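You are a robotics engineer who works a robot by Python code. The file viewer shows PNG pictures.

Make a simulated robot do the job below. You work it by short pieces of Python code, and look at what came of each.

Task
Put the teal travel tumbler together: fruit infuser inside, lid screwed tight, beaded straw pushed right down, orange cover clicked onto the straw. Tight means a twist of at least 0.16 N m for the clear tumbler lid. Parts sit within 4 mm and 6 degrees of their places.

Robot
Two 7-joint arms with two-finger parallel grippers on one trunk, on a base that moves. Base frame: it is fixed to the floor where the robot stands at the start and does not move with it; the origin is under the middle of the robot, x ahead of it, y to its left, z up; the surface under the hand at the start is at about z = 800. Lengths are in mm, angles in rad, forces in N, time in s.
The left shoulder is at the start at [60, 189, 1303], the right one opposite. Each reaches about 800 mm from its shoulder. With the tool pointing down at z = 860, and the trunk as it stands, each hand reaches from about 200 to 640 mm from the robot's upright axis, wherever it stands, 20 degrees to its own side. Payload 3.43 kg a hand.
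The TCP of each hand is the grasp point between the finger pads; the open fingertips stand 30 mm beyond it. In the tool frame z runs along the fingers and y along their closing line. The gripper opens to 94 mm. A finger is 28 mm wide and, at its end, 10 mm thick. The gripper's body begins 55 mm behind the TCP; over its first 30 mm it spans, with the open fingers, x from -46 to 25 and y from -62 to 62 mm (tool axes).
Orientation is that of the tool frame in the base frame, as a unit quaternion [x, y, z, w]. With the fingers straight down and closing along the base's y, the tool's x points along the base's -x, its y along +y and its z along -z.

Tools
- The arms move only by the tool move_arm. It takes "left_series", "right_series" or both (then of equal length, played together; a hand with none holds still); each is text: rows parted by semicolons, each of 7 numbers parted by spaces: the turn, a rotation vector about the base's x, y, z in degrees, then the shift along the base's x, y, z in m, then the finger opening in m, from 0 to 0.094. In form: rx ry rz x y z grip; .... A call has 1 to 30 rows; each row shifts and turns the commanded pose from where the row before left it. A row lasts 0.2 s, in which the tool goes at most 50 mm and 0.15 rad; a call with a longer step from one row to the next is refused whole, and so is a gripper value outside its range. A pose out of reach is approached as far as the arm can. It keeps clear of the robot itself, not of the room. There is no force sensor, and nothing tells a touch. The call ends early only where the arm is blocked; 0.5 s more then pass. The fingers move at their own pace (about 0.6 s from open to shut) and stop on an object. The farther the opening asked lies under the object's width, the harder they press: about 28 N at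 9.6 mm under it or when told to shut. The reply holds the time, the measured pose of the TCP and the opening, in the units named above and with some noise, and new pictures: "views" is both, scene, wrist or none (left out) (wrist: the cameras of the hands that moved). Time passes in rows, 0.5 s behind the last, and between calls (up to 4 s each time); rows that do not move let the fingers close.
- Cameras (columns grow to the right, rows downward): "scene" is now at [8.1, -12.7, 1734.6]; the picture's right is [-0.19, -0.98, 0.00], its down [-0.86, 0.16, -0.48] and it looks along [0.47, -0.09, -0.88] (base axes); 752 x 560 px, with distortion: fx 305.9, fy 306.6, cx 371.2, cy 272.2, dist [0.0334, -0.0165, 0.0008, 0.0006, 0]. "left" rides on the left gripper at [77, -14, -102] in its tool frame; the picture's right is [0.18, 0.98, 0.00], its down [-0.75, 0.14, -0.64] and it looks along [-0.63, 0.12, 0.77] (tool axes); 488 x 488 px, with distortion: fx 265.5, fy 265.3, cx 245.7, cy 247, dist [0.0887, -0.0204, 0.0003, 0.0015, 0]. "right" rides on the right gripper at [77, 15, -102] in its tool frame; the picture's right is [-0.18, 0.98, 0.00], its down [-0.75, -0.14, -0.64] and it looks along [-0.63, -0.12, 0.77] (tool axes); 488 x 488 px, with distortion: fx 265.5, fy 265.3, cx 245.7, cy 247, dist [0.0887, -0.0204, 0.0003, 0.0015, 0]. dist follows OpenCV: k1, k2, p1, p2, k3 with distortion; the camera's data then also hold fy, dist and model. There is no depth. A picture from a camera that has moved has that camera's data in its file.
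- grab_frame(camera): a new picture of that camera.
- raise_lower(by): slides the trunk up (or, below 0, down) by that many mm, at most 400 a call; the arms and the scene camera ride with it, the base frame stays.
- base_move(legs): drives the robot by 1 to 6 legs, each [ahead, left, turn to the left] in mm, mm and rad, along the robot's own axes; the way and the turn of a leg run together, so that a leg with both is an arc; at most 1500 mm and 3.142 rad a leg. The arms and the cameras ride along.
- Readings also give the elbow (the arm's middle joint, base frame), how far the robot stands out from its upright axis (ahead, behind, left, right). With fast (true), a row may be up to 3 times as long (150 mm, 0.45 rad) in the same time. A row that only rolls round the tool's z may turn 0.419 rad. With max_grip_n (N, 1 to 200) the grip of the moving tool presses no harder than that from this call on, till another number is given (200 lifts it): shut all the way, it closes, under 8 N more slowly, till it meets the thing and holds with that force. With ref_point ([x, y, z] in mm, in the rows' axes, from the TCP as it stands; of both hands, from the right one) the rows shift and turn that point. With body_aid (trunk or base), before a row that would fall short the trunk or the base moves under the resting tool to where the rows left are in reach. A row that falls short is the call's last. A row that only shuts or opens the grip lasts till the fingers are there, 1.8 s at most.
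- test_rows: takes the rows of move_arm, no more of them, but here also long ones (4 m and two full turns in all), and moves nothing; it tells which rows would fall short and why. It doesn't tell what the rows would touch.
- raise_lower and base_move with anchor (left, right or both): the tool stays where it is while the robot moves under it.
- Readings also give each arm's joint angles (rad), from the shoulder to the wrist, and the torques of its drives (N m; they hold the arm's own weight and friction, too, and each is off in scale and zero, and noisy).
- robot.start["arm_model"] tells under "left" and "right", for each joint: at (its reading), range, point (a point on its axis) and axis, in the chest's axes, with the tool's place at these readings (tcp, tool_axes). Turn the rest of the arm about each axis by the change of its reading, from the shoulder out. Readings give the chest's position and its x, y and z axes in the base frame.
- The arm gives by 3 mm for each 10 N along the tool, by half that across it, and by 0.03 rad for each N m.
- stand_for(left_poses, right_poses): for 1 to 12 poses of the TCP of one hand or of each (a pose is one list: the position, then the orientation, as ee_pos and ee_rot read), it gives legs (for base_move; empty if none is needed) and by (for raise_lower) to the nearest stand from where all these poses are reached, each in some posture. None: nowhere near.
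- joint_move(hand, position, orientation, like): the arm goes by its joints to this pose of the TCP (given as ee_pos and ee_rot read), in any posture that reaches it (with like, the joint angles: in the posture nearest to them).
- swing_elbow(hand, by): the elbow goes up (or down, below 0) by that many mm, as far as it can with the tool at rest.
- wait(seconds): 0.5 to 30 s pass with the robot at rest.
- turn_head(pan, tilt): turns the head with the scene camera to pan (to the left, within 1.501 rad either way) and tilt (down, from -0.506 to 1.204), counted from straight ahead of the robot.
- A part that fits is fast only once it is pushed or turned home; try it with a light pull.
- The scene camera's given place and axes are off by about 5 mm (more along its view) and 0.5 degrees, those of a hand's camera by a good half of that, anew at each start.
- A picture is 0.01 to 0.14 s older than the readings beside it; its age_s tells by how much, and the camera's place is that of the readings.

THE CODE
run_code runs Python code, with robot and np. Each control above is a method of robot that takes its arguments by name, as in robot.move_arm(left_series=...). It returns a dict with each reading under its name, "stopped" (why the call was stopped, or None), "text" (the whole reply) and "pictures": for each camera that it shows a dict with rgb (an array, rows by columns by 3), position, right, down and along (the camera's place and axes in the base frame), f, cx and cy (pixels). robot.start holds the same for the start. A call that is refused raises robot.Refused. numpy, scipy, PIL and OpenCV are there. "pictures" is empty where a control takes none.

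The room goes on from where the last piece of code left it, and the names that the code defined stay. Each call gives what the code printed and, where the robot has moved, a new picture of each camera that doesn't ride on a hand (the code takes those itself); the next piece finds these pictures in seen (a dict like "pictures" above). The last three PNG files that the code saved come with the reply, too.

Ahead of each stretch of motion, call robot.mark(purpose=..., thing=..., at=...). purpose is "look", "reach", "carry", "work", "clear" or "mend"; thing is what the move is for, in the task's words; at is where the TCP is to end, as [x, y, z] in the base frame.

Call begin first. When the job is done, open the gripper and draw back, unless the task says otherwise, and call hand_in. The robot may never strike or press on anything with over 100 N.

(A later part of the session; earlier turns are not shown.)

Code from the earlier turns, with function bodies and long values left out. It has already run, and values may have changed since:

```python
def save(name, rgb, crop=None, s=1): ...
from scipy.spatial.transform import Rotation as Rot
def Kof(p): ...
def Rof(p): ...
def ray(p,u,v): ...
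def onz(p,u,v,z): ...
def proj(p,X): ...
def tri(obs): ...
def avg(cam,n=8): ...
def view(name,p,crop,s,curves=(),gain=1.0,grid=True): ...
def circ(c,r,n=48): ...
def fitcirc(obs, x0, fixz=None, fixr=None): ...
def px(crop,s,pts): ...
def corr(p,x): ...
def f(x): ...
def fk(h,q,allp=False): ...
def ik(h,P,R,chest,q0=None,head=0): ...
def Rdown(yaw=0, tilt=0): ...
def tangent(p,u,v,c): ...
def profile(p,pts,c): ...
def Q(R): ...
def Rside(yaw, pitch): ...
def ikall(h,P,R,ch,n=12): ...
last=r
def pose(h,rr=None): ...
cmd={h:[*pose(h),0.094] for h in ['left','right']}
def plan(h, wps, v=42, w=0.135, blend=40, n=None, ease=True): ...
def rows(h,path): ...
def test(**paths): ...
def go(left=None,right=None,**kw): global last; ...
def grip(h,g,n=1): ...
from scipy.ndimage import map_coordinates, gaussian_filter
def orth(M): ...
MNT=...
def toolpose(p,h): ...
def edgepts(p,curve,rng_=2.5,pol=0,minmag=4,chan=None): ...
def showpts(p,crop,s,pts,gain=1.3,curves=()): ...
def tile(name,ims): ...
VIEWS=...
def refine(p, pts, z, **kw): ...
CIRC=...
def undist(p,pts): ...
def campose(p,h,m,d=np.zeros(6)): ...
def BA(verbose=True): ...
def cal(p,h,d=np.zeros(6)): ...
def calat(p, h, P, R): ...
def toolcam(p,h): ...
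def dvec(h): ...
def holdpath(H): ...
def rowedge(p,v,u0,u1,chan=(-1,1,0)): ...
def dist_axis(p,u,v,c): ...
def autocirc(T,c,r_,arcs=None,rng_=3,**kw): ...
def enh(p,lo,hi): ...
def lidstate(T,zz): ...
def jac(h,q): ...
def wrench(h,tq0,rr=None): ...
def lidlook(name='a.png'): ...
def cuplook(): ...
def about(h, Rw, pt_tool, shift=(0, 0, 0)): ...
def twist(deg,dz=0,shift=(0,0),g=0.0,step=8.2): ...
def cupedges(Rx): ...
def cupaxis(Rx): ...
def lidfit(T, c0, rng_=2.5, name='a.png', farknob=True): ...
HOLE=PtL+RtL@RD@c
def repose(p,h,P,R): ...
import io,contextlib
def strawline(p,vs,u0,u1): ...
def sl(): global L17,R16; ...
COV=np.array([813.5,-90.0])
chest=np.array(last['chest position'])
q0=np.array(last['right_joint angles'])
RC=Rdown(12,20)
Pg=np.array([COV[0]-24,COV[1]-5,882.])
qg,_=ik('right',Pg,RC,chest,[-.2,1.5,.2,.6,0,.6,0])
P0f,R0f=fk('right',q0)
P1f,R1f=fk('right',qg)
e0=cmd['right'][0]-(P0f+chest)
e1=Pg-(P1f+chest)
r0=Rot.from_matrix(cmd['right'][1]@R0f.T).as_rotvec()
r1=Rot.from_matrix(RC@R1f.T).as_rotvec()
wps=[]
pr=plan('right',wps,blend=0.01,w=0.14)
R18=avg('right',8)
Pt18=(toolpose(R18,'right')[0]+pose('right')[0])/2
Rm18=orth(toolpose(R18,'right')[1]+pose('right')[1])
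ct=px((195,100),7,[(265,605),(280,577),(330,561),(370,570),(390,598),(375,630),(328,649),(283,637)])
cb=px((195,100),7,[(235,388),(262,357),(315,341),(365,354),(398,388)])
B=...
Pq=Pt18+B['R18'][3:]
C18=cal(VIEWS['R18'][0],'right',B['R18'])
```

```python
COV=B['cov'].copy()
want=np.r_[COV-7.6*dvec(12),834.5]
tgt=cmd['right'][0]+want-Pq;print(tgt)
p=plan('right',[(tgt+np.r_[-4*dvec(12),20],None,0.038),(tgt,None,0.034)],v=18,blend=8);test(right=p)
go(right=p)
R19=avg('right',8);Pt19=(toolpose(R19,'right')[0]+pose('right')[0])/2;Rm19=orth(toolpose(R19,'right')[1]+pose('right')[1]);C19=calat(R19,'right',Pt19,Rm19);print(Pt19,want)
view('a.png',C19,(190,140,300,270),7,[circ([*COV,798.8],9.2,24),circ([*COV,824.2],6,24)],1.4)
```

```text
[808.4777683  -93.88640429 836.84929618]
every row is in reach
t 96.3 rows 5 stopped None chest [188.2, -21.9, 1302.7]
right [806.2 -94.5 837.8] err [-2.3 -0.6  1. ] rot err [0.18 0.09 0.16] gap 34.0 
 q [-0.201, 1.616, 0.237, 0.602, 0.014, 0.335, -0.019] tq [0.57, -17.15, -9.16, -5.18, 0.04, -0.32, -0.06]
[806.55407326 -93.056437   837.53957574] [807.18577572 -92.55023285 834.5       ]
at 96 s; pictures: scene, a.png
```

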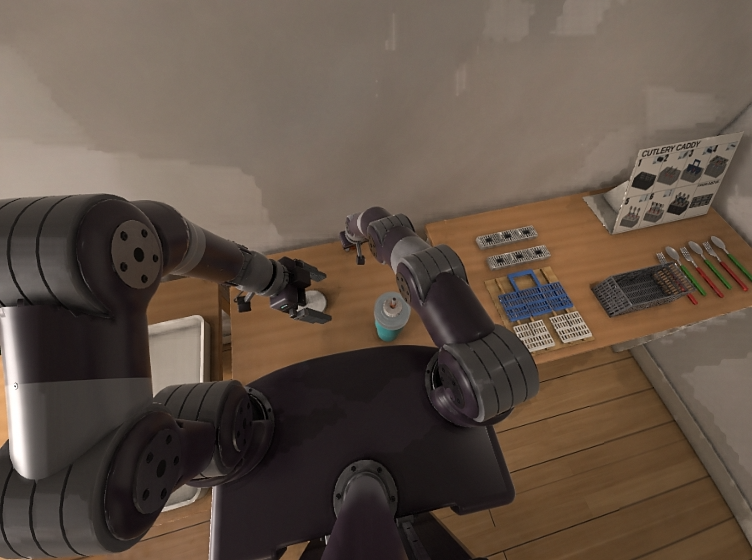

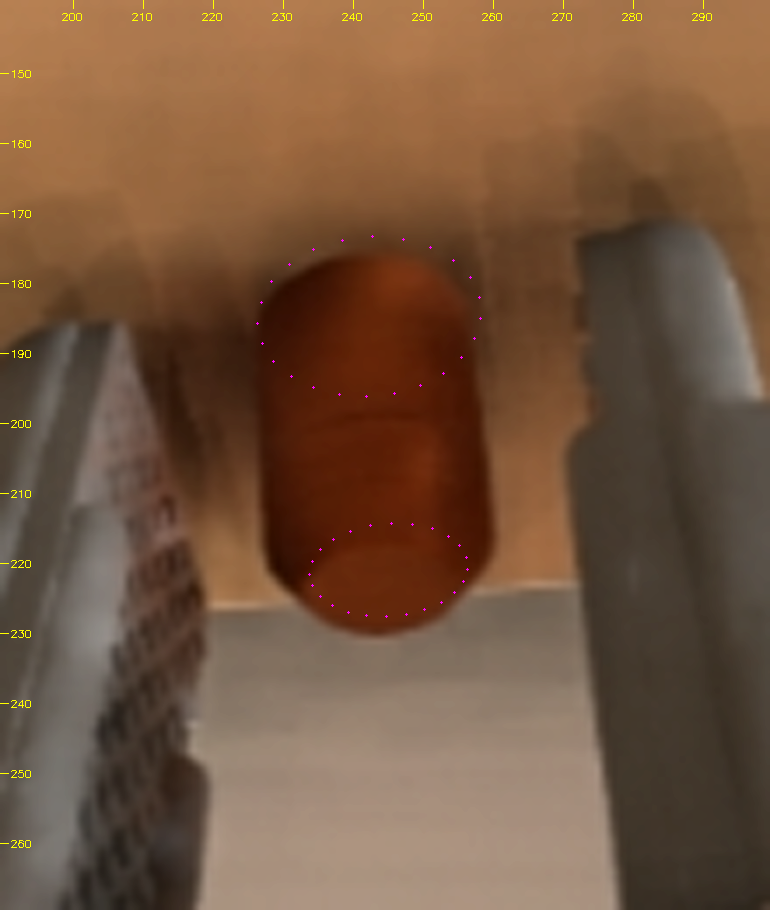

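```python
VIEWS['R19']=(repose(R19,'right',Pt19,Rm19),'right')
CIRC['covtop'][3]['R19']=px((190,140),7,[(301,592),(325,555),(385,541),(440,552),(465,585),(440,620),(380,636),(325,622)])
CIRC['covbase'][3]['R19']=px((190,140),7,[(262,320),(300,272),(370,252),(435,266),(470,305)])
with contextlib.redirect_stdout(io.StringIO()): B=BA(False)
for k in ['cov','covtop','covbase','R19']: print(k,B[k].round(3))
Pq=Pt19+B['R19'][3:];Rq=Rot.from_rotvec(B['R19'][:3]).as_matrix()@Rm19
print(Pq,'base in tool',Rq.T@(np.r_[B['cov'],B['covbase'][0]]-Pq),'top',Rq.T@(np.r_[B['cov'],B['covtop'][0]]-Pq))
dy=(Rq.T@(np.r_[B['cov'],813]-Pq))[1];dz=(B['covbase'][0]+35.7)-Pq[2];print(dy,dz)
```

```text
cov [814.304 -90.939]
covtop [825.267   6.053]
covbase [799.631   8.973]
R19 [-0.     0.     0.    -0.355  0.409 -0.583]
[806.19866979 -92.64705813 836.95649423] base in tool [ 4.95604008 -0.10610974 37.91049068] top [-3.79553678 -0.04992172 13.81491055]
-0.07680874030643288 -1.6250419170673922
at 96 s; pictures: none, as the robot has not moved
```

```python
P,R,_=cmd['right'];Pn=P+[0,0,-1.5]
go(right=[(Pn,R,0.024),(Pn,R,0.0)],max_grip_n=28)
R20=avg('right',6)
assert 13<last['right_finger_gap']<20
cov_base_tool=np.array([4.96,0,37.91])+Rq.T@np.array([0,0,1.5])
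YW=88;RP=Rdown(YW,20)
STOP=np.array([483.3,-154.8,1047.5])
hov=STOP+[0,0,16]-RP@cov_base_tool;print(hov,cov_base_tool)
robot.mark(purpose="carry",thing="orange cover",at=list(hov-[0,0,32]))
p=plan('right',[(Pn+[-8,-2,45],None,None),([660,-135,1050],Rdown(48,20),None),([545,-158,1122],Rdown(78,20),None),(hov+[0,0,16],RP,None),(hov,RP,None)],blend=40)
for P_,R_,g in p: print(P_.round(0),round(np.linalg.norm(P_[:2]-STOP[:2])))
test(right=p)
view('a.png',R20,(190,140,300,270),6,[],1.6)
```

```text
t 97.0 rows 2 stopped None chest [187.7, -21.8, 1302.8]
right [806.2 -94.8 837.8] err [-2.3 -0.9  2.5] rot err [0.18 0.09 0.16] gap 17.0 
 q [-0.199, 1.62, 0.236, 0.599, 0.017, 0.337, -0.023] tq [0.83, -16.03, -8.37, -4.42, -0.02, -0.21, -0.05]
[ 483.01347707 -163.09914731 1099.32017111] [4.44792683e+00 3.28767904e-03 3.65001169e+01]
[805. -95. 855.] 327
[790. -99. 891.] 311
[ 765. -106.  923.] 286
[ 740. -113.  953.] 260
[ 715. -120.  983.] 235
[ 690. -127. 1014.] 209
[ 663. -134. 1043.] 181
[ 635. -140. 1065.] 153
[ 606. -146. 1084.] 123
[ 578. -151. 1101.] 95
[ 544. -157. 1116.] 61
[ 508. -161. 1118.] 26
[ 484. -163. 1111.] 8
[ 483. -163. 1099.] 8
every row is in reach
at 97 s; pictures: scene, a.png
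```

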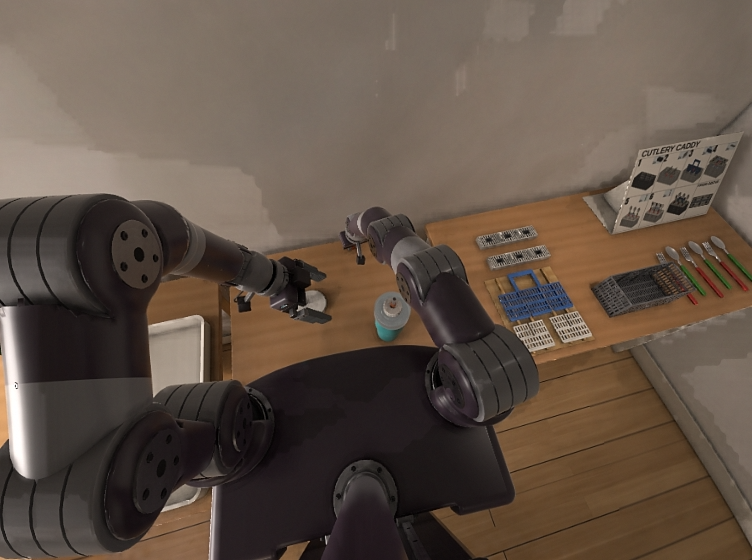

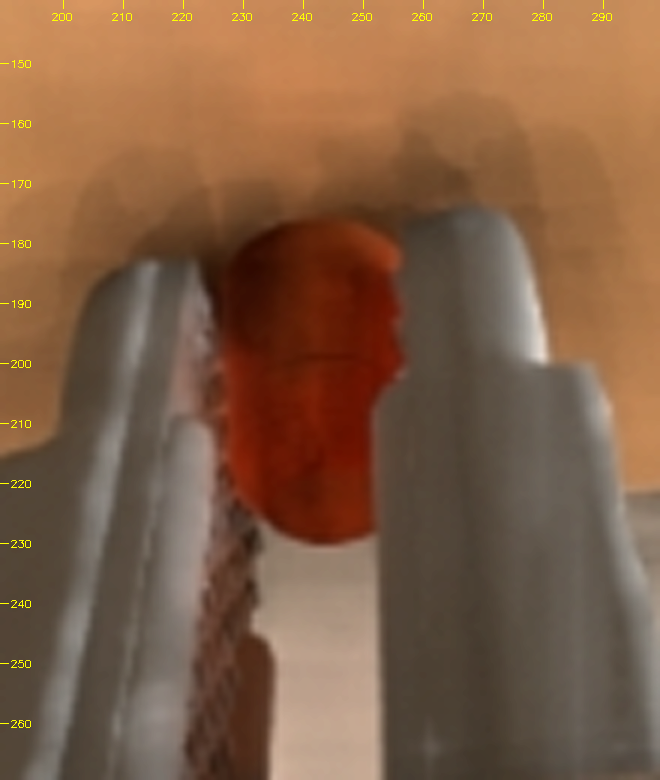

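```python
cov_base_tool=np.array([4.96,0,37.9])
go(right=p)
tqC=np.array(last['right_joint torques'])
R21=avg('right',8);L19=avg('left',8)
view('a.png',R21,(195,110,295,240),7,[],1.4)
view('b.png',L19,(195,160,275,260),9,[],1.3)
```

```text
t 100.3 rows 14 stopped None chest [187.4, -22.0, 1307.1]
right [ 481.6 -161.6 1101.1] err [-1.4  1.5  1.8] rot err [0.03 0.   0.11] gap 16.6 
 q [0.098, -0.323, 1.216, 1.852, 0.731, 0.538, -2.29] tq [-0.05, -4.7, -7.99, -3.82, 0.08, 0.19, 0.03]
at 100 s; pictures: scene, a.png, b.png
```

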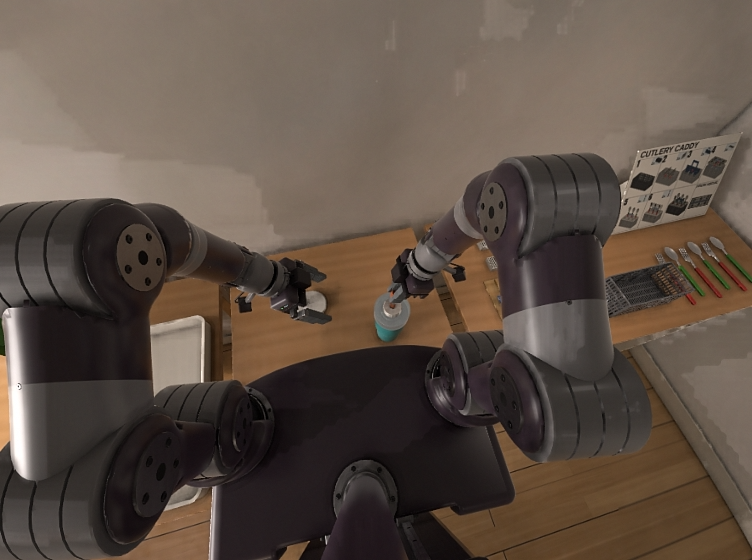

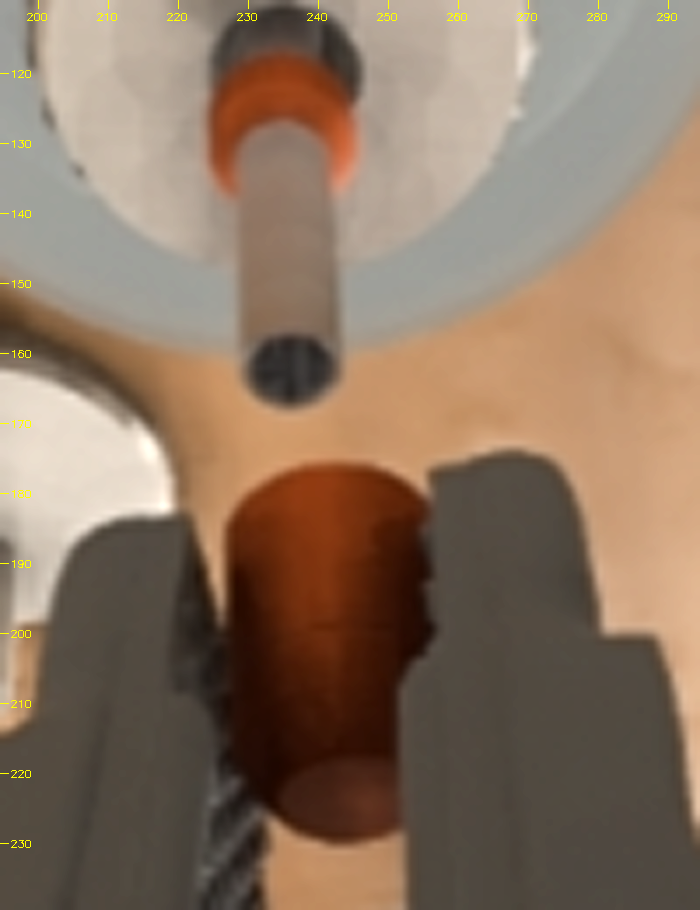

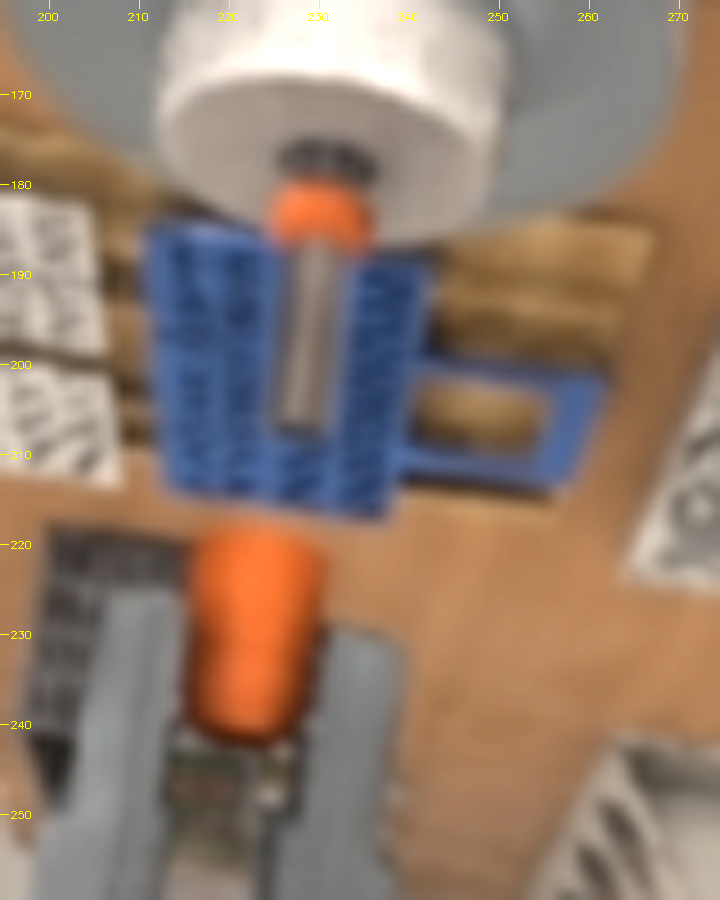

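```python
def camnow(p,h): return calat(p,h,(toolpose(p,h)[0]+pose(h)[0])/2,orth(toolpose(p,h)[1]+pose(h)[1]))
CR=camnow(R21,'right');CL=camnow(L19,'left')
PtR2=(toolpose(R21,'right')[0]+pose('right')[0])/2
st,e1=tri([(CR,236.3,162.3),(CL,228.2,207.7)]);print('straw top',st,e1)
cb_=PtR2+RP@cov_base_tool;print('cover base by model',cb_,proj(CR,cb_),proj(CL,cb_),proj(CL,cb_+[0,0,25.5]))
cbt,e2=tri([(CR,*proj(CR,cb_)[0]),(CL,223.3,220.1)]);print('cover base',cbt,e2)
ctp,e3=tri([(CR,244.1,224),(CL,221.7,240.7)]);print('cover top',ctp,e3)
bd,e4=tri([(CR,235.0,129.5),(CL,230.4,184)]);print('bead',bd,e4)
print('delta',st-cbt)
o,dd=ray(CR,236.3,162.3);print('by right camera alone',onz(CR,236.3,162.3,cb_[2]+st[2]-cbt[2])-cb_)
view('a.png',CR,(195,110,295,240),7,[circ(cb_,9,32),circ(cb_+[0,0,25.6],6,24)],1.4)
```

```text
straw top [ 483.92109001 -154.56966276 1045.19552385] [0.1, 0.1]
cover base by model [ 482.05921695 -152.81886491 1063.99526229] [[241.89928848 187.21482532]] [[224.88170084 221.41464191]] [[222.0006281  241.77053989]]
cover base [ 481.07426979 -152.0449492  1063.13722687] [1.1, 1.1]
cover top [ 482.02001285 -151.58310699 1088.72757944] [0.5, 0.5]
bead [ 483.06964714 -153.58928514 1014.02396777] [0.7, 0.7]
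delta [  2.84682023  -2.52471356 -17.94170302]
by right camera alone [  1.86260209  -2.4999203  -17.94170302]
at 100 s; pictures: a.png
```

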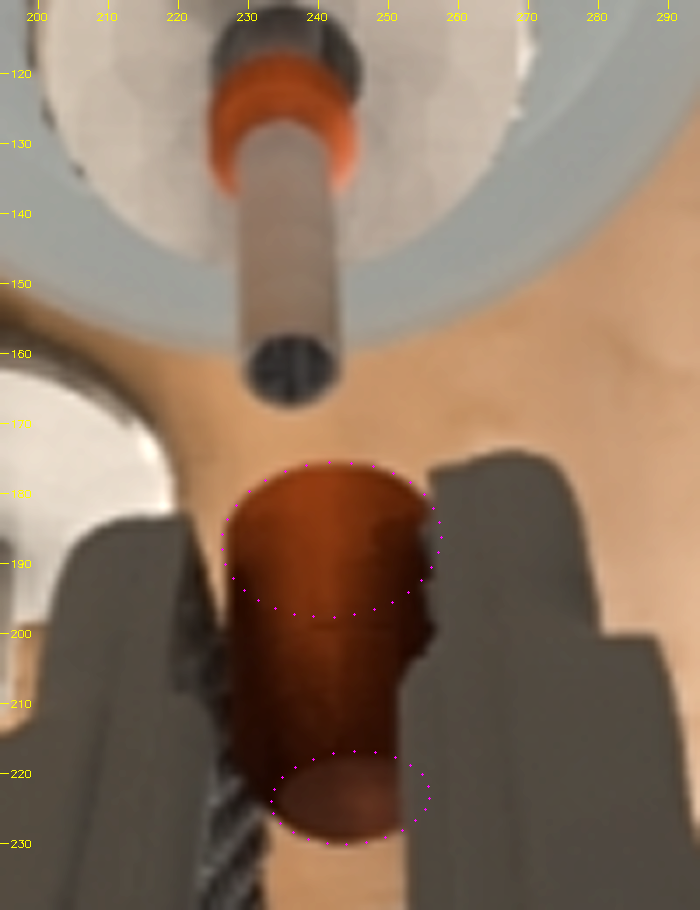

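```python
P,R,_=cmd['right'];P=P.copy()
go(right=[(P+[1.6,-1.8,-5],R,0.0),(P+[2.2,-2.5,-11],R,0.0),(P+[2.2,-2.5,-14],R,0.0)])
tqC=(tqC+np.array(last['right_joint torques']))/2
def cl():
    global R22,L20,CR,CL
    R22=avg('right',6);L20=avg('left',6);CR=camnow(R22,'right');CL=camnow(L20,'left')
    tile('a.png',[view(None,R22,(210,130,275,240),8,[],1.5),view(None,L20,(205,170,255,245),11,[],1.3)]);print(toolpose(R22,'right')[0])
cl()
```

```text
t 101.4 rows 3 stopped None chest [187.2, -21.9, 1307.1]
right [ 483.9 -165.1 1086. ] err [-1.3  0.5  0.7] rot err [0.04 0.02 0.03] gap 16.6 
 q [0.11, -0.288, 1.265, 1.798, 0.759, 0.518, -2.339] tq [0.85, -5.86, -7.7, -3.27, 0.25, 0.18, -0.06]
[ 483.73265196 -163.8039287  1086.97896869]
at 101 s; pictures: scene, a.png
```

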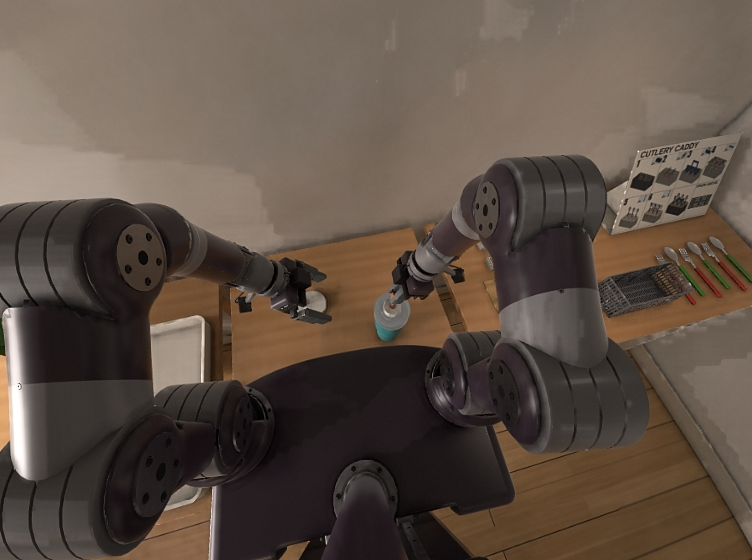

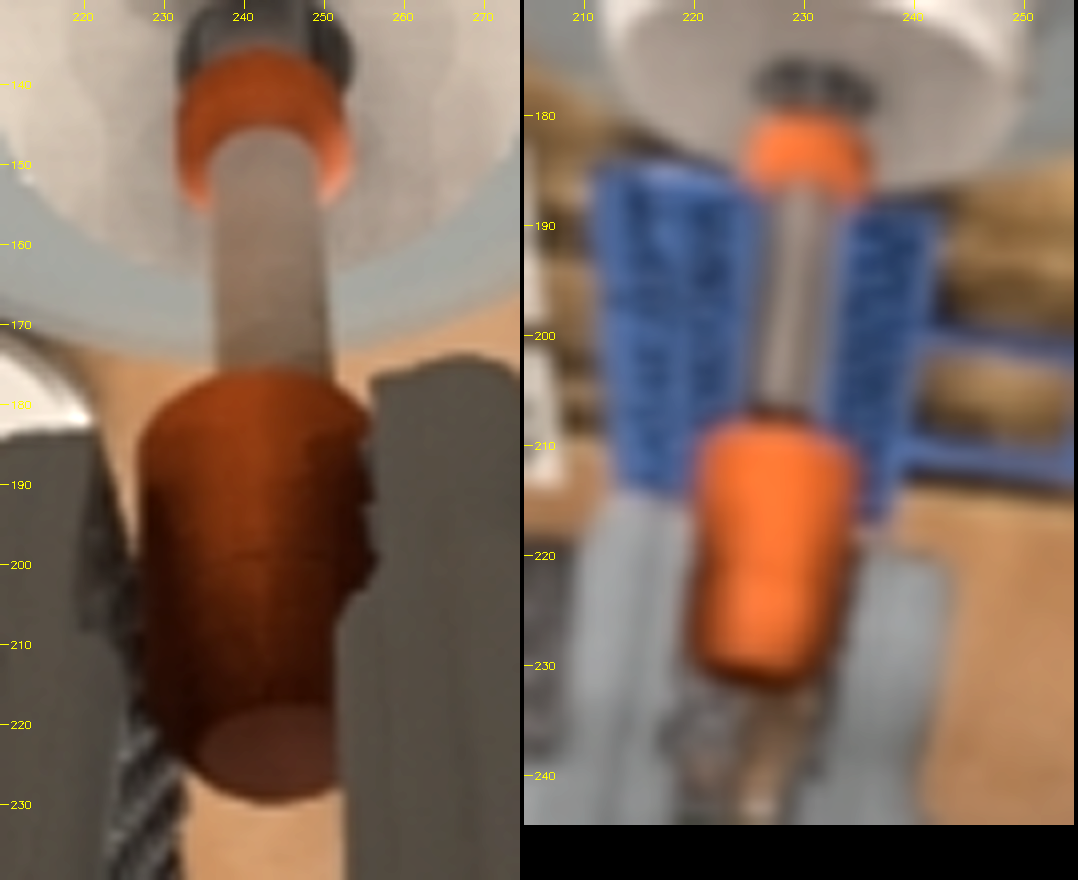

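```python
PtR3=(toolpose(R22,'right')[0]+pose('right')[0])/2;Rm=orth(toolpose(R22,'right')[1]+pose('right')[1])
cb_=PtR3+Rm@cov_base_tool;print('cover base',cb_,proj(CR,cb_))
bd2,_=tri([(CR,242.7,147.8),(CL,230.4,184)]);print('bead',bd2,_)
st2=bd2+(st-bd);print('straw top',st2,proj(CR,st2),proj(CL,st2))
print(strawline(R22,[160,164,168,172],230,257),proj(CR,[bd2+(st-bd)*t for t in (.4,.5,.6,.7,.8)]))
cbt,e2=tri([(CR,*proj(CR,cb_)[0]),(CL,227.7,210.2)]);print('cover base tri',cbt,e2,'delta',st2-cbt,'delta model',st2-cb_)
im=gaussian_filter(R22['rgb'].astype(float)@np.array([1,-1,0.]),.5)
print('cover left edge',[rowedge(R22,v,222,235,(0,1,0)) for v in (184,186,188,190)],[rowedge(L20,v,215,226,(1,0,-1)) for v in (211,212,213)],[rowedge(L20,v,230,240,(1,0,-1)) for v in (212,213,214)])
print('bead L',rowedge(L20,184,220,229,(1,-1,0)),rowedge(L20,185,232,240,(1,-1,0)),'straw L',[(rowedge(L20,v,221,228,(1,0,-1))+rowedge(L20,v,229,237,(1,0,-1)))/2 for v in (192,196,200,204)])
```

```text
cover base [ 484.09582189 -156.1235679  1049.18571383] [[241.9789067  187.23144188]]
bead [ 482.24137482 -153.58883769 1013.91787757] [0.0, 0.0]
straw top [ 483.09281769 -154.56921531 1045.08943366] [[243.84242598 183.41759688]] [[227.76666183 207.57271469]]
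[(np.float64(243.16), 160, np.float64(13.9)), (np.float64(243.25), 164, np.float64(14.4)), (np.float64(243.39), 168, np.float64(14.4)), (np.float64(243.67), 172, np.float64(14.5))] [[243.0972265  161.2954058 ]
 [243.215457   164.8159266 ]
 [243.33596992 168.40028375]
 [243.45884119 172.0504748 ]
 [243.58415073 175.76859902]]
cover base tri [ 483.86175763 -155.21405655 1048.28259471] [0.4, 0.4] delta [-0.76893994  0.64484124 -3.19316106] delta model [-1.00300419  1.5543526  -4.09628017]
cover left edge [np.float64(227.21091500352304), np.float64(222.41709246961076), np.float64(226.5600110757169), np.float64(226.76437307130956)] [np.float64(220.680366371053), np.float64(220.53424469664512), np.float64(220.47793627437636)] [np.float64(234.5633028758748), np.float64(234.59208685694293), np.float64(234.49297013106252)]
bead L 224.80753722352244 235.6764811850233 straw L [np.float64(229.5357090830741), np.float64(229.16822930594364), np.float64(228.7336966235354), np.float64(228.24198888006512)]
at 101 s; pictures: none, as the robot has not moved
```

```python
robot.mark(purpose="work",thing="orange cover",at=[483,-164,1066])
P,R,_=cmd['right'];P=P.copy();Pz0=P[2]
go(right=[(P+[-0.7,0.7,-z],R,0.0) for z in [1.5,4,7,10,13]])
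print(wrench('right',tqC));cl()
```

```text
t 102.8 rows 5 stopped None chest [188.3, -21.9, 1309.9]
right [ 482.5 -165.8 1072.1] err [-2.  -0.9 -0.2] rot err [0.03 0.   0.11] gap 16.6 
 q [0.11, -0.25, 1.306, 1.765, 0.819, 0.487, -2.405] tq [0.32, -5.63, -8.13, -3.4, 0.05, 0.17, 0.01]
[ 1.   -0.25 -2.47  0.42 -0.02  0.02]
[ 483.323791   -163.08306488 1072.50860963]
at 103 s; pictures: scene, a.png
```

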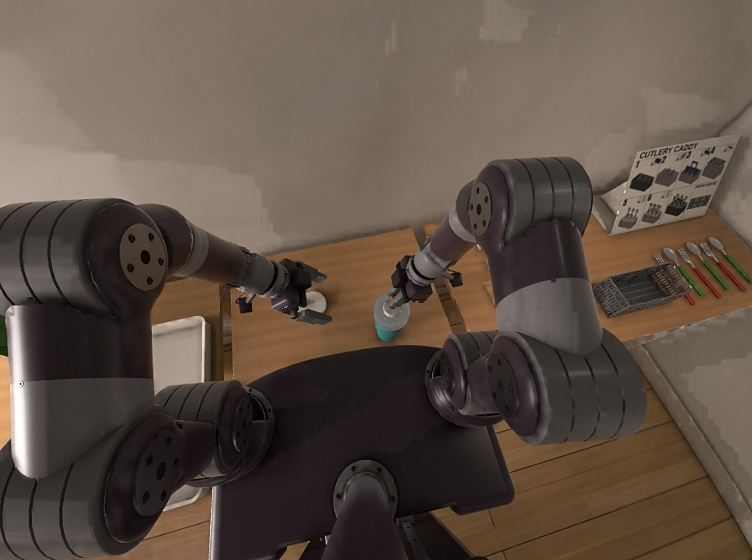

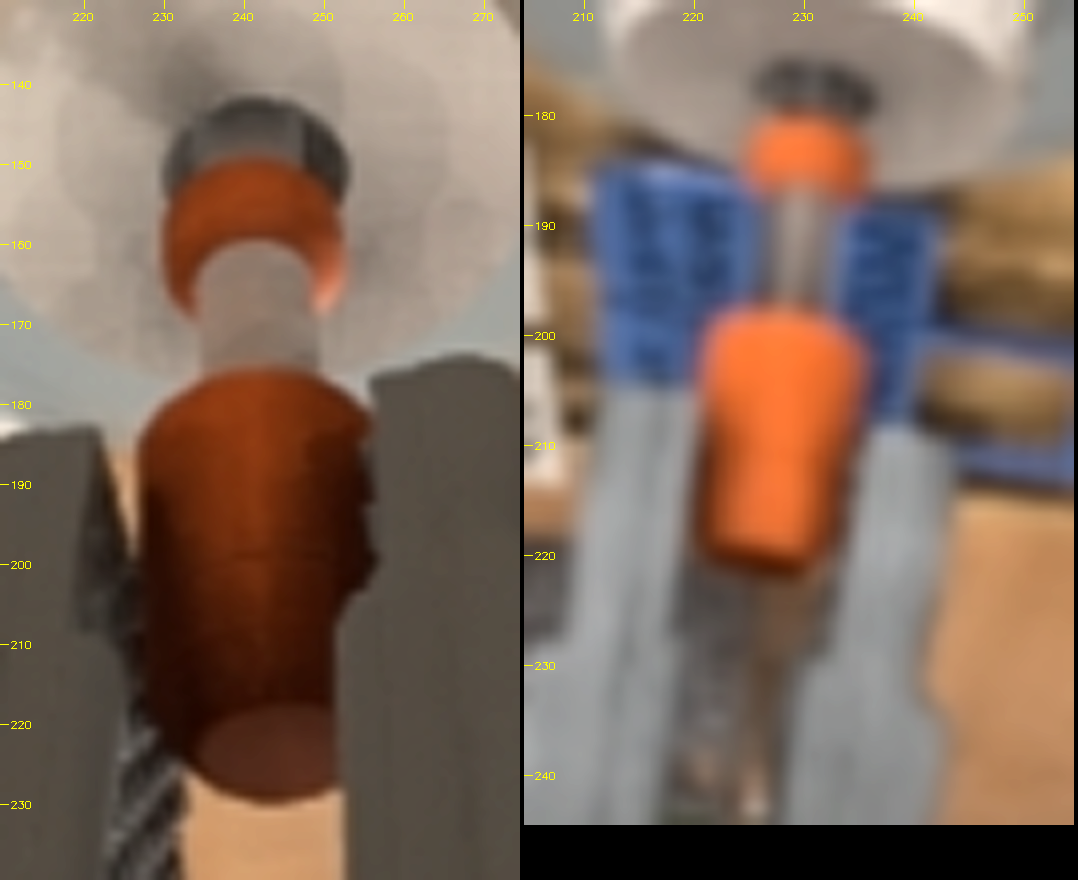

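```python
tqC=np.array(last['right_joint torques'])
P,R,_=cmd['right'];P=P.copy()
go(right=[(P+[0,0,-z],R,0.0) for z in [2.5,5,7.5]])
print(wrench('right',tqC));cl()
```

```text
t 103.9 rows 3 stopped None chest [187.0, -21.5, 1313.1]
right [ 482.9 -164.6 1066.1] err [-1.6  0.3  1.3] rot err [ 0.12 -0.06  0.01] gap 16.6 
 q [0.113, -0.19, 1.299, 1.759, 0.888, 0.459, -2.485] tq [0.09, -5.28, -7.01, -2.51, -0.01, -0.24, 0.04]
[ 3.21 -1.62  1.78  0.63  0.69  0.29]
[ 483.44022528 -163.17837442 1065.34780532]
at 104 s; pictures: scene, a.png
```

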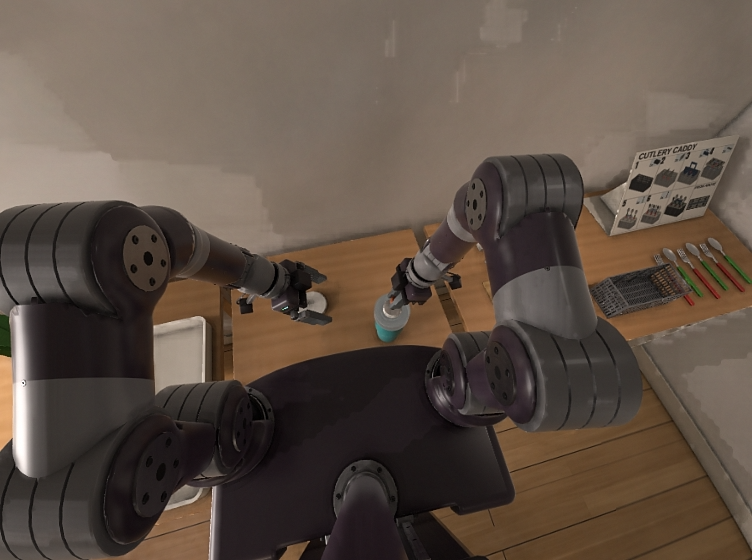

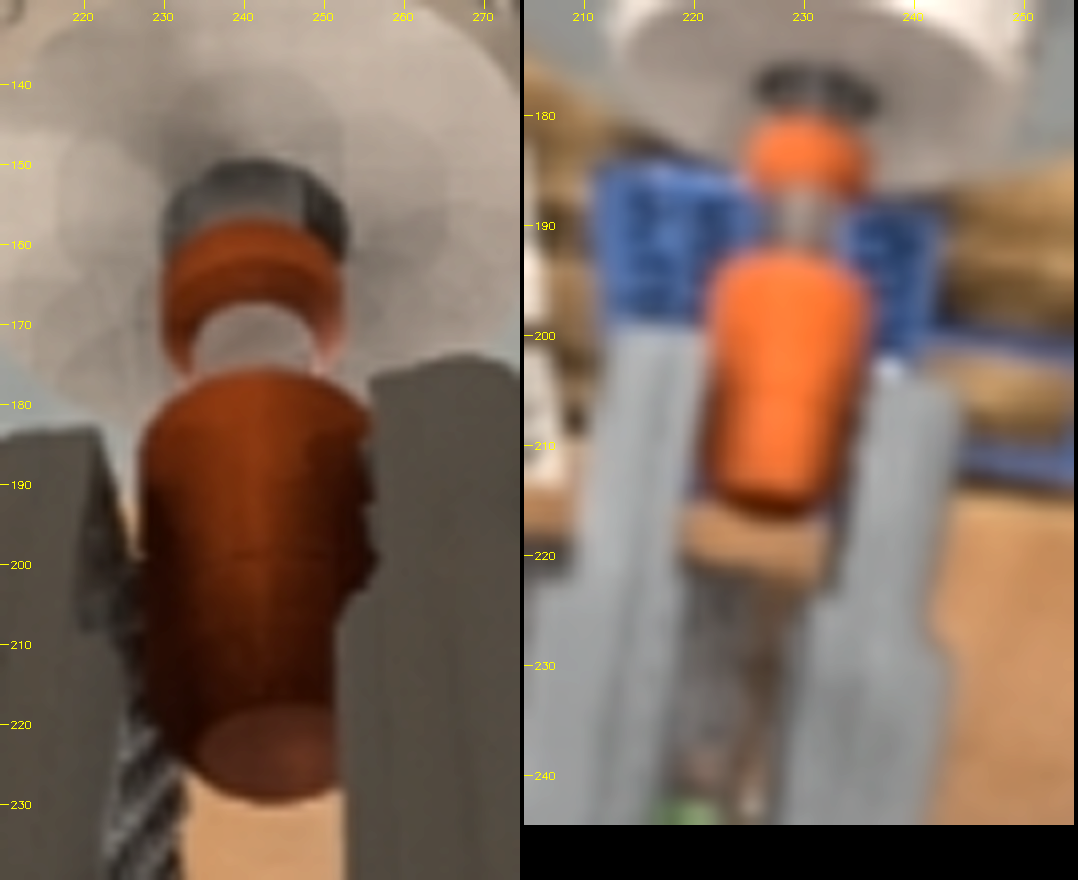

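```python
P,R,_=cmd['right'];P=P.copy()
go(right=[(P+[0,0,-z],R,0.0) for z in [2,4,6]])
print(wrench('right',tqC));cl()
```

```text
t 104.8 rows 3 stopped None chest [186.4, -21.4, 1314.8]
right [ 483.2 -165.  1065.8] err [-1.3 -0.1  7. ] rot err [ 0.28 -0.07  0.01] gap 16.7 
 q [0.12, -0.187, 1.302, 1.751, 0.888, 0.464, -2.492] tq [1.47, -2.56, -3.59, -1.38, -0.51, -0.92, -0.11]
[ 3.01  5.23 14.69 -0.6   0.5   0.04]
[ 483.06752634 -163.09834638 1065.29008494]
at 105 s; pictures: scene, a.png
```

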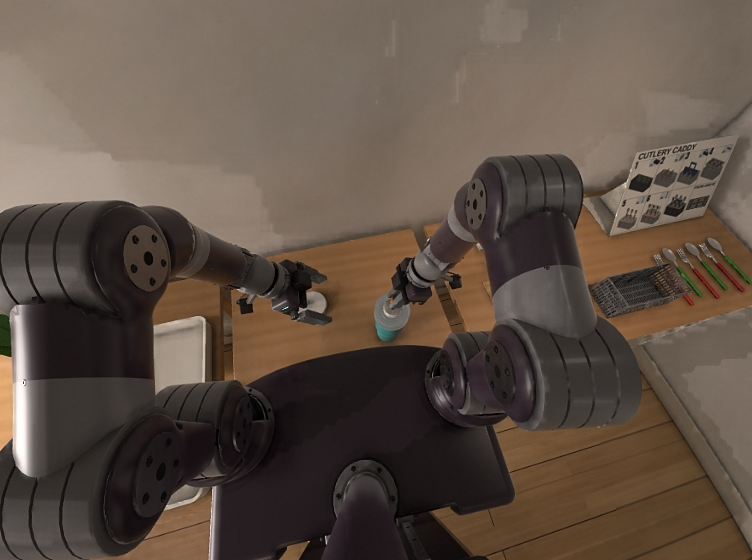

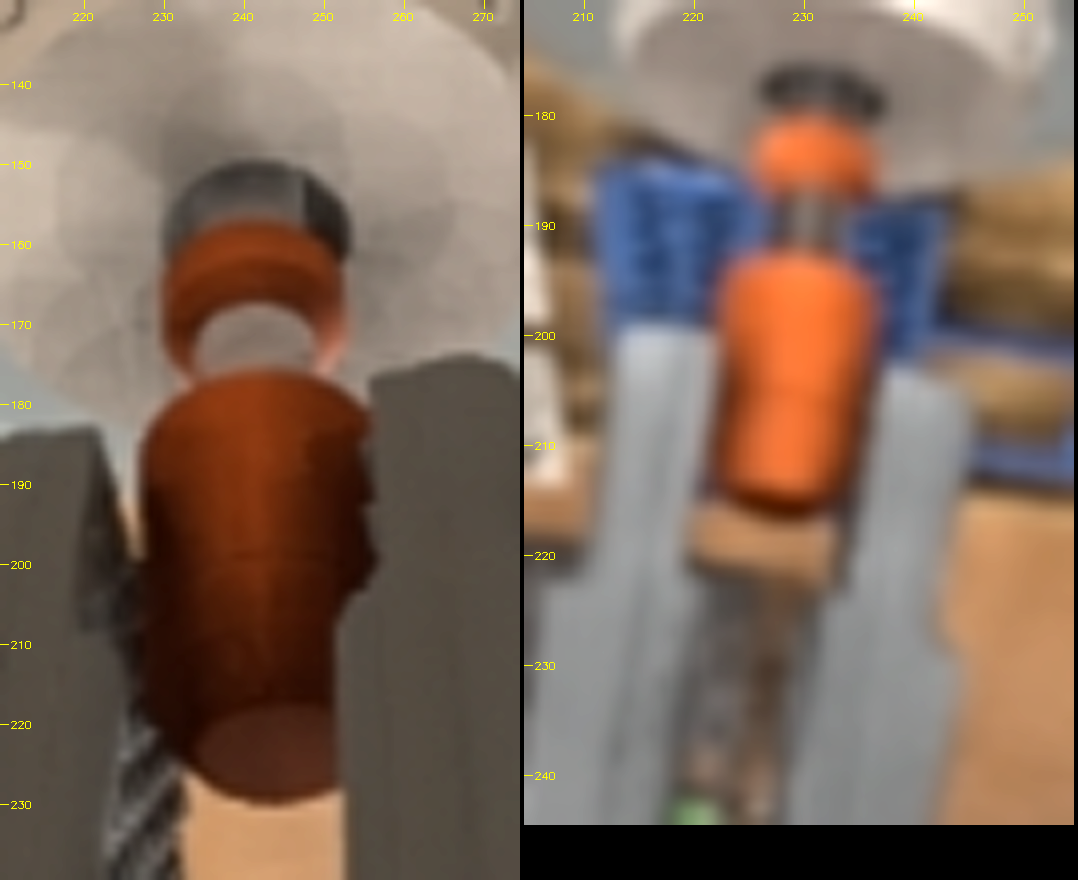

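```python
P,R,_=cmd['right'];P=P.copy()
go(right=[(P+[-0.1*z,0.1*z,-z],R,0.0) for z in [2,4]])
print(wrench('right',tqC));cl()
```

```text
t 105.4 rows 2 stopped None chest [186.3, -21.6, 1314.7]
right [ 482.7 -165.7 1064.3] err [-1.4 -1.2  9.5] rot err [ 0.36 -0.15  0.  ] gap 16.8 
 q [0.119, -0.188, 1.314, 1.744, 0.897, 0.461, -2.499] tq [1.08, -1.64, -1.76, -0.37, -0.5, -0.92, -0.14]
[ 5.36  3.33 19.39 -0.62  1.05  0.21]
[ 482.02333516 -163.12293883 1062.80425952]
at 105 s; pictures: scene, a.png
```

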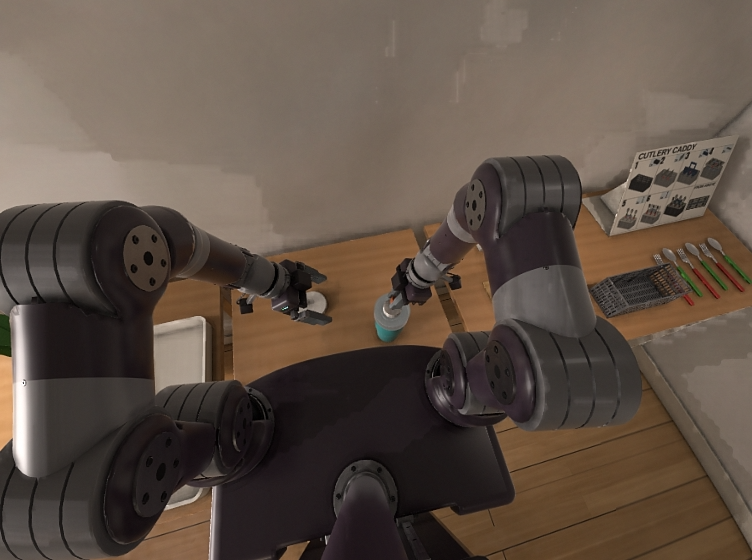

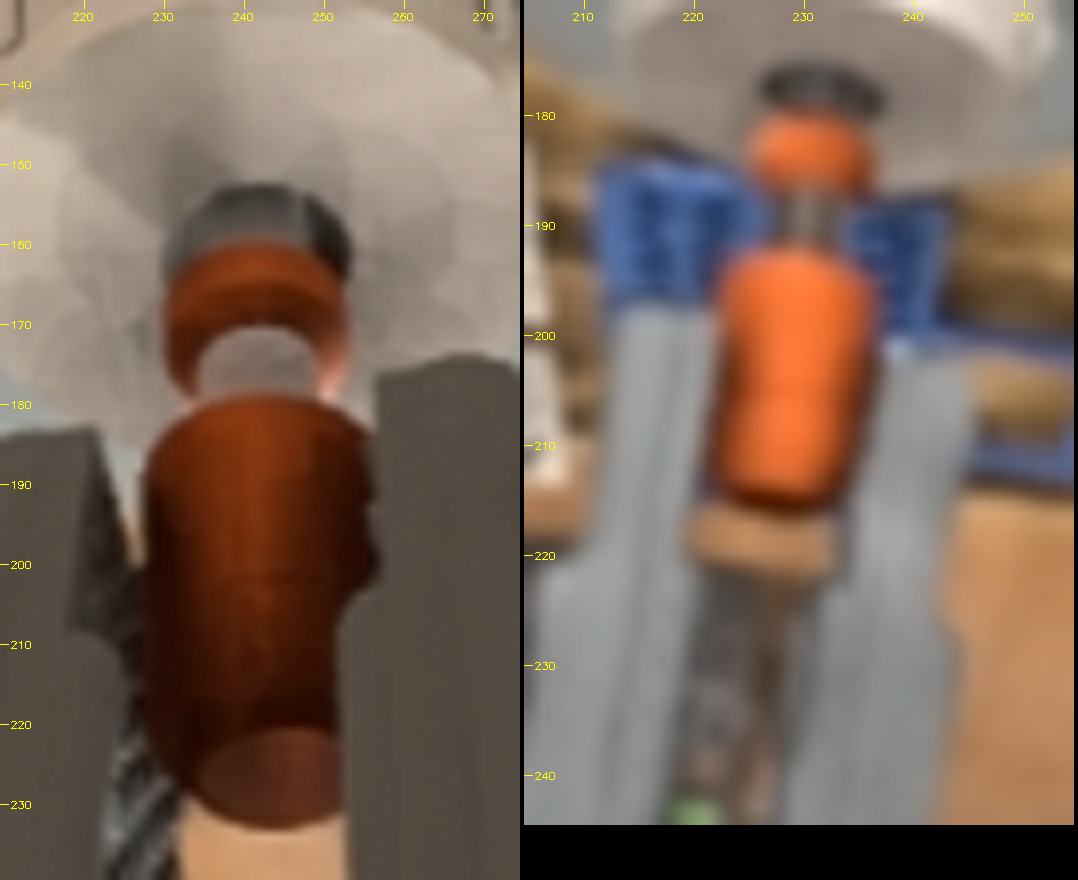

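```python
P,R,_=cmd['right'];P=P.copy()
go(right=[(P+[0.3*min(1,z/9),-0.3*min(1,z/9),z],R,0.0) for z in [5,9,11.5,13.5]])
print(wrench('right',tqC));cl()
```

```text
t 106.5 rows 4 stopped None chest [187.8, -21.6, 1313.0]
right [ 482.1 -166.  1070.3] err [-2.3 -1.2  2. ] rot err [-0.05  0.09  0.12] gap 16.8 
 q [0.112, -0.206, 1.288, 1.777, 0.874, 0.461, -2.47] tq [0.58, -5.56, -8.16, -2.86, -0.03, 0.26, 0.03]
[ 2.13  1.15 -2.13 -0.01  0.16  0.08]
[ 483.59142169 -163.7681299  1069.32283966]
at 107 s; pictures: scene, a.png
```

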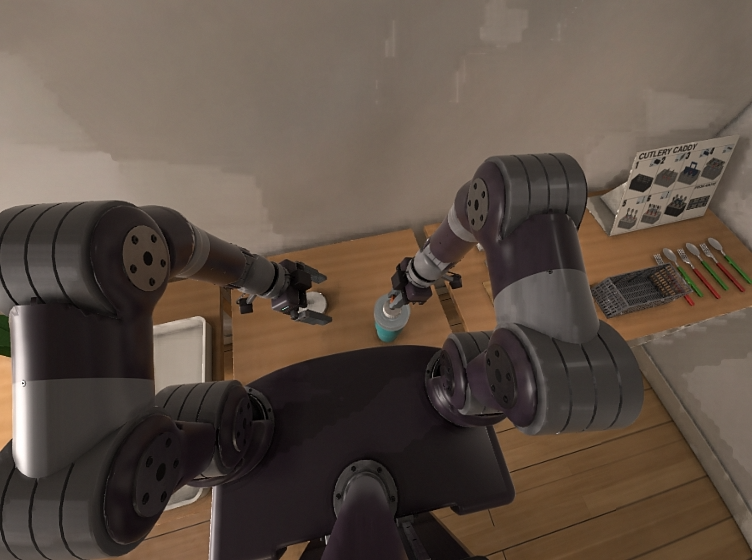

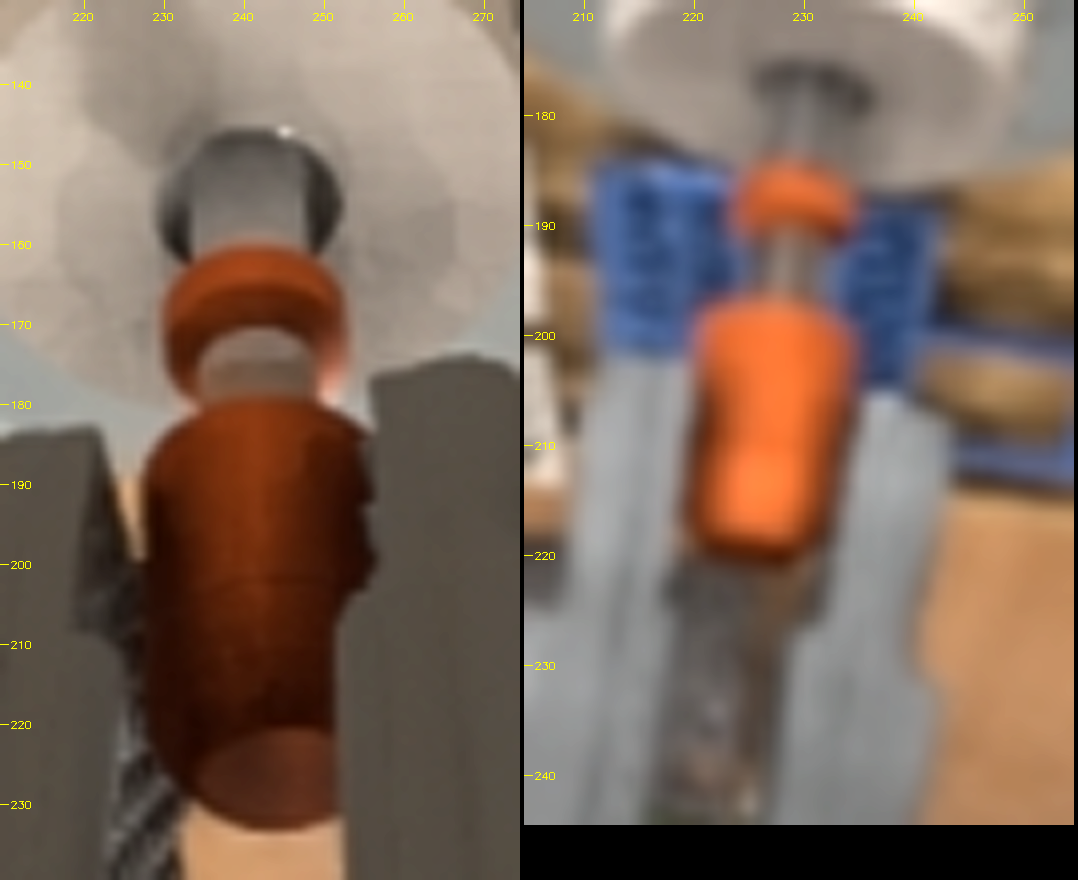

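```python
P,R,_=cmd['right'];P=P.copy()
go(right=[(P+[0.1,0,-z],R,0.0) for z in [3,6,8]])
print(wrench('right',tqC));cl()
```

```text
t 107.6 rows 3 stopped None chest [186.5, -19.9, 1314.7]
right [ 483.6 -165.5 1063.6] err [-0.9 -0.7  3.3] rot err [0.13 0.23 0.23] gap 16.8 
 q [0.112, -0.185, 1.307, 1.747, 0.887, 0.459, -2.482] tq [0.57, -4.92, -6.12, -2.11, -0.04, -0.26, -0.06]
[ 4.7   0.5   4.39 -0.03  1.15  0.34]
[ 483.16975517 -162.76642201 1063.94664733]
at 108 s; pictures: scene, a.png
```

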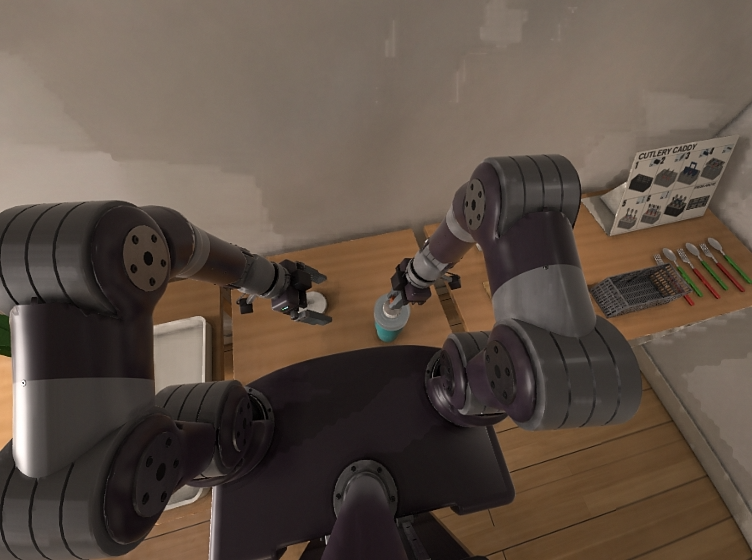

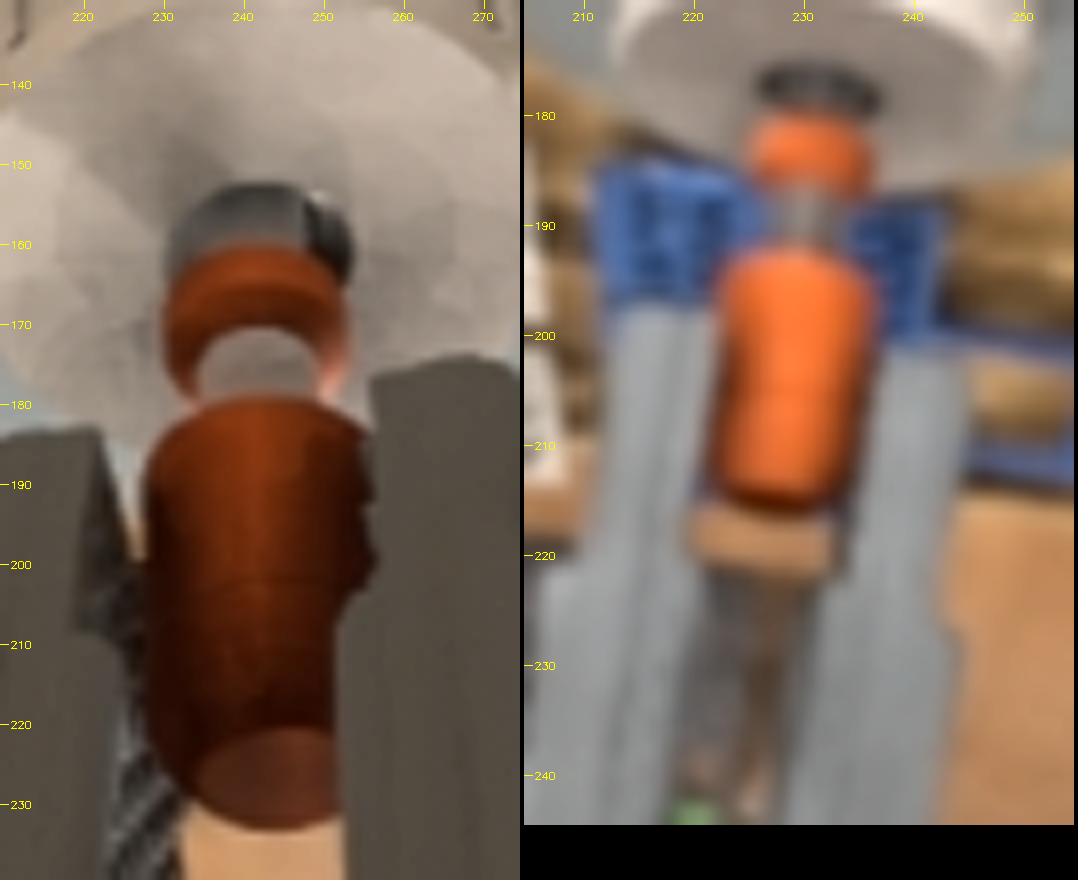

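```python
P,R,_=cmd['right'];P=P.copy()
end=np.array([505,-270,1150.])
robot.mark(purpose="clear",thing="orange cover",at=list(end))
p0=[(P+[0,0,1.5],R,0.04)]
sv=cmd['right'];cmd['right']=list(p0[-1])
p=p0+plan('right',[(P+[0,-16,48],None,0.06),(end,None,0.094)],v=36,blend=25)
cmd['right']=sv
test(right=p);go(right=p)
R23=avg('right',8);L21=avg('left',8);S7=avg('scene',8)
view('a.png',R23,(130,60,380,300),4,[],1.3)
view('b.png',L21,(170,60,300,240),6,[],1.3)
view('c.png',S7,(270,220,450,360),5,[],1.3)
```

```text
every row is in reach
t 110.0 rows 7 stopped None chest [187.6, -22.8, 1313.1]
right [ 504.9 -269.5 1150.7] err [-0.1  0.5  0.7] rot err [-0.13 -0.12 -0.08] gap 94.0 
 q [0.476, -0.166, 0.972, 1.778, 0.466, 0.763, -2.379] tq [-0.02, -6.25, -8.3, -4.18, 0.22, 0.24, 0.02]
at 110 s; pictures: scene, a.png, b.png, c.png
```

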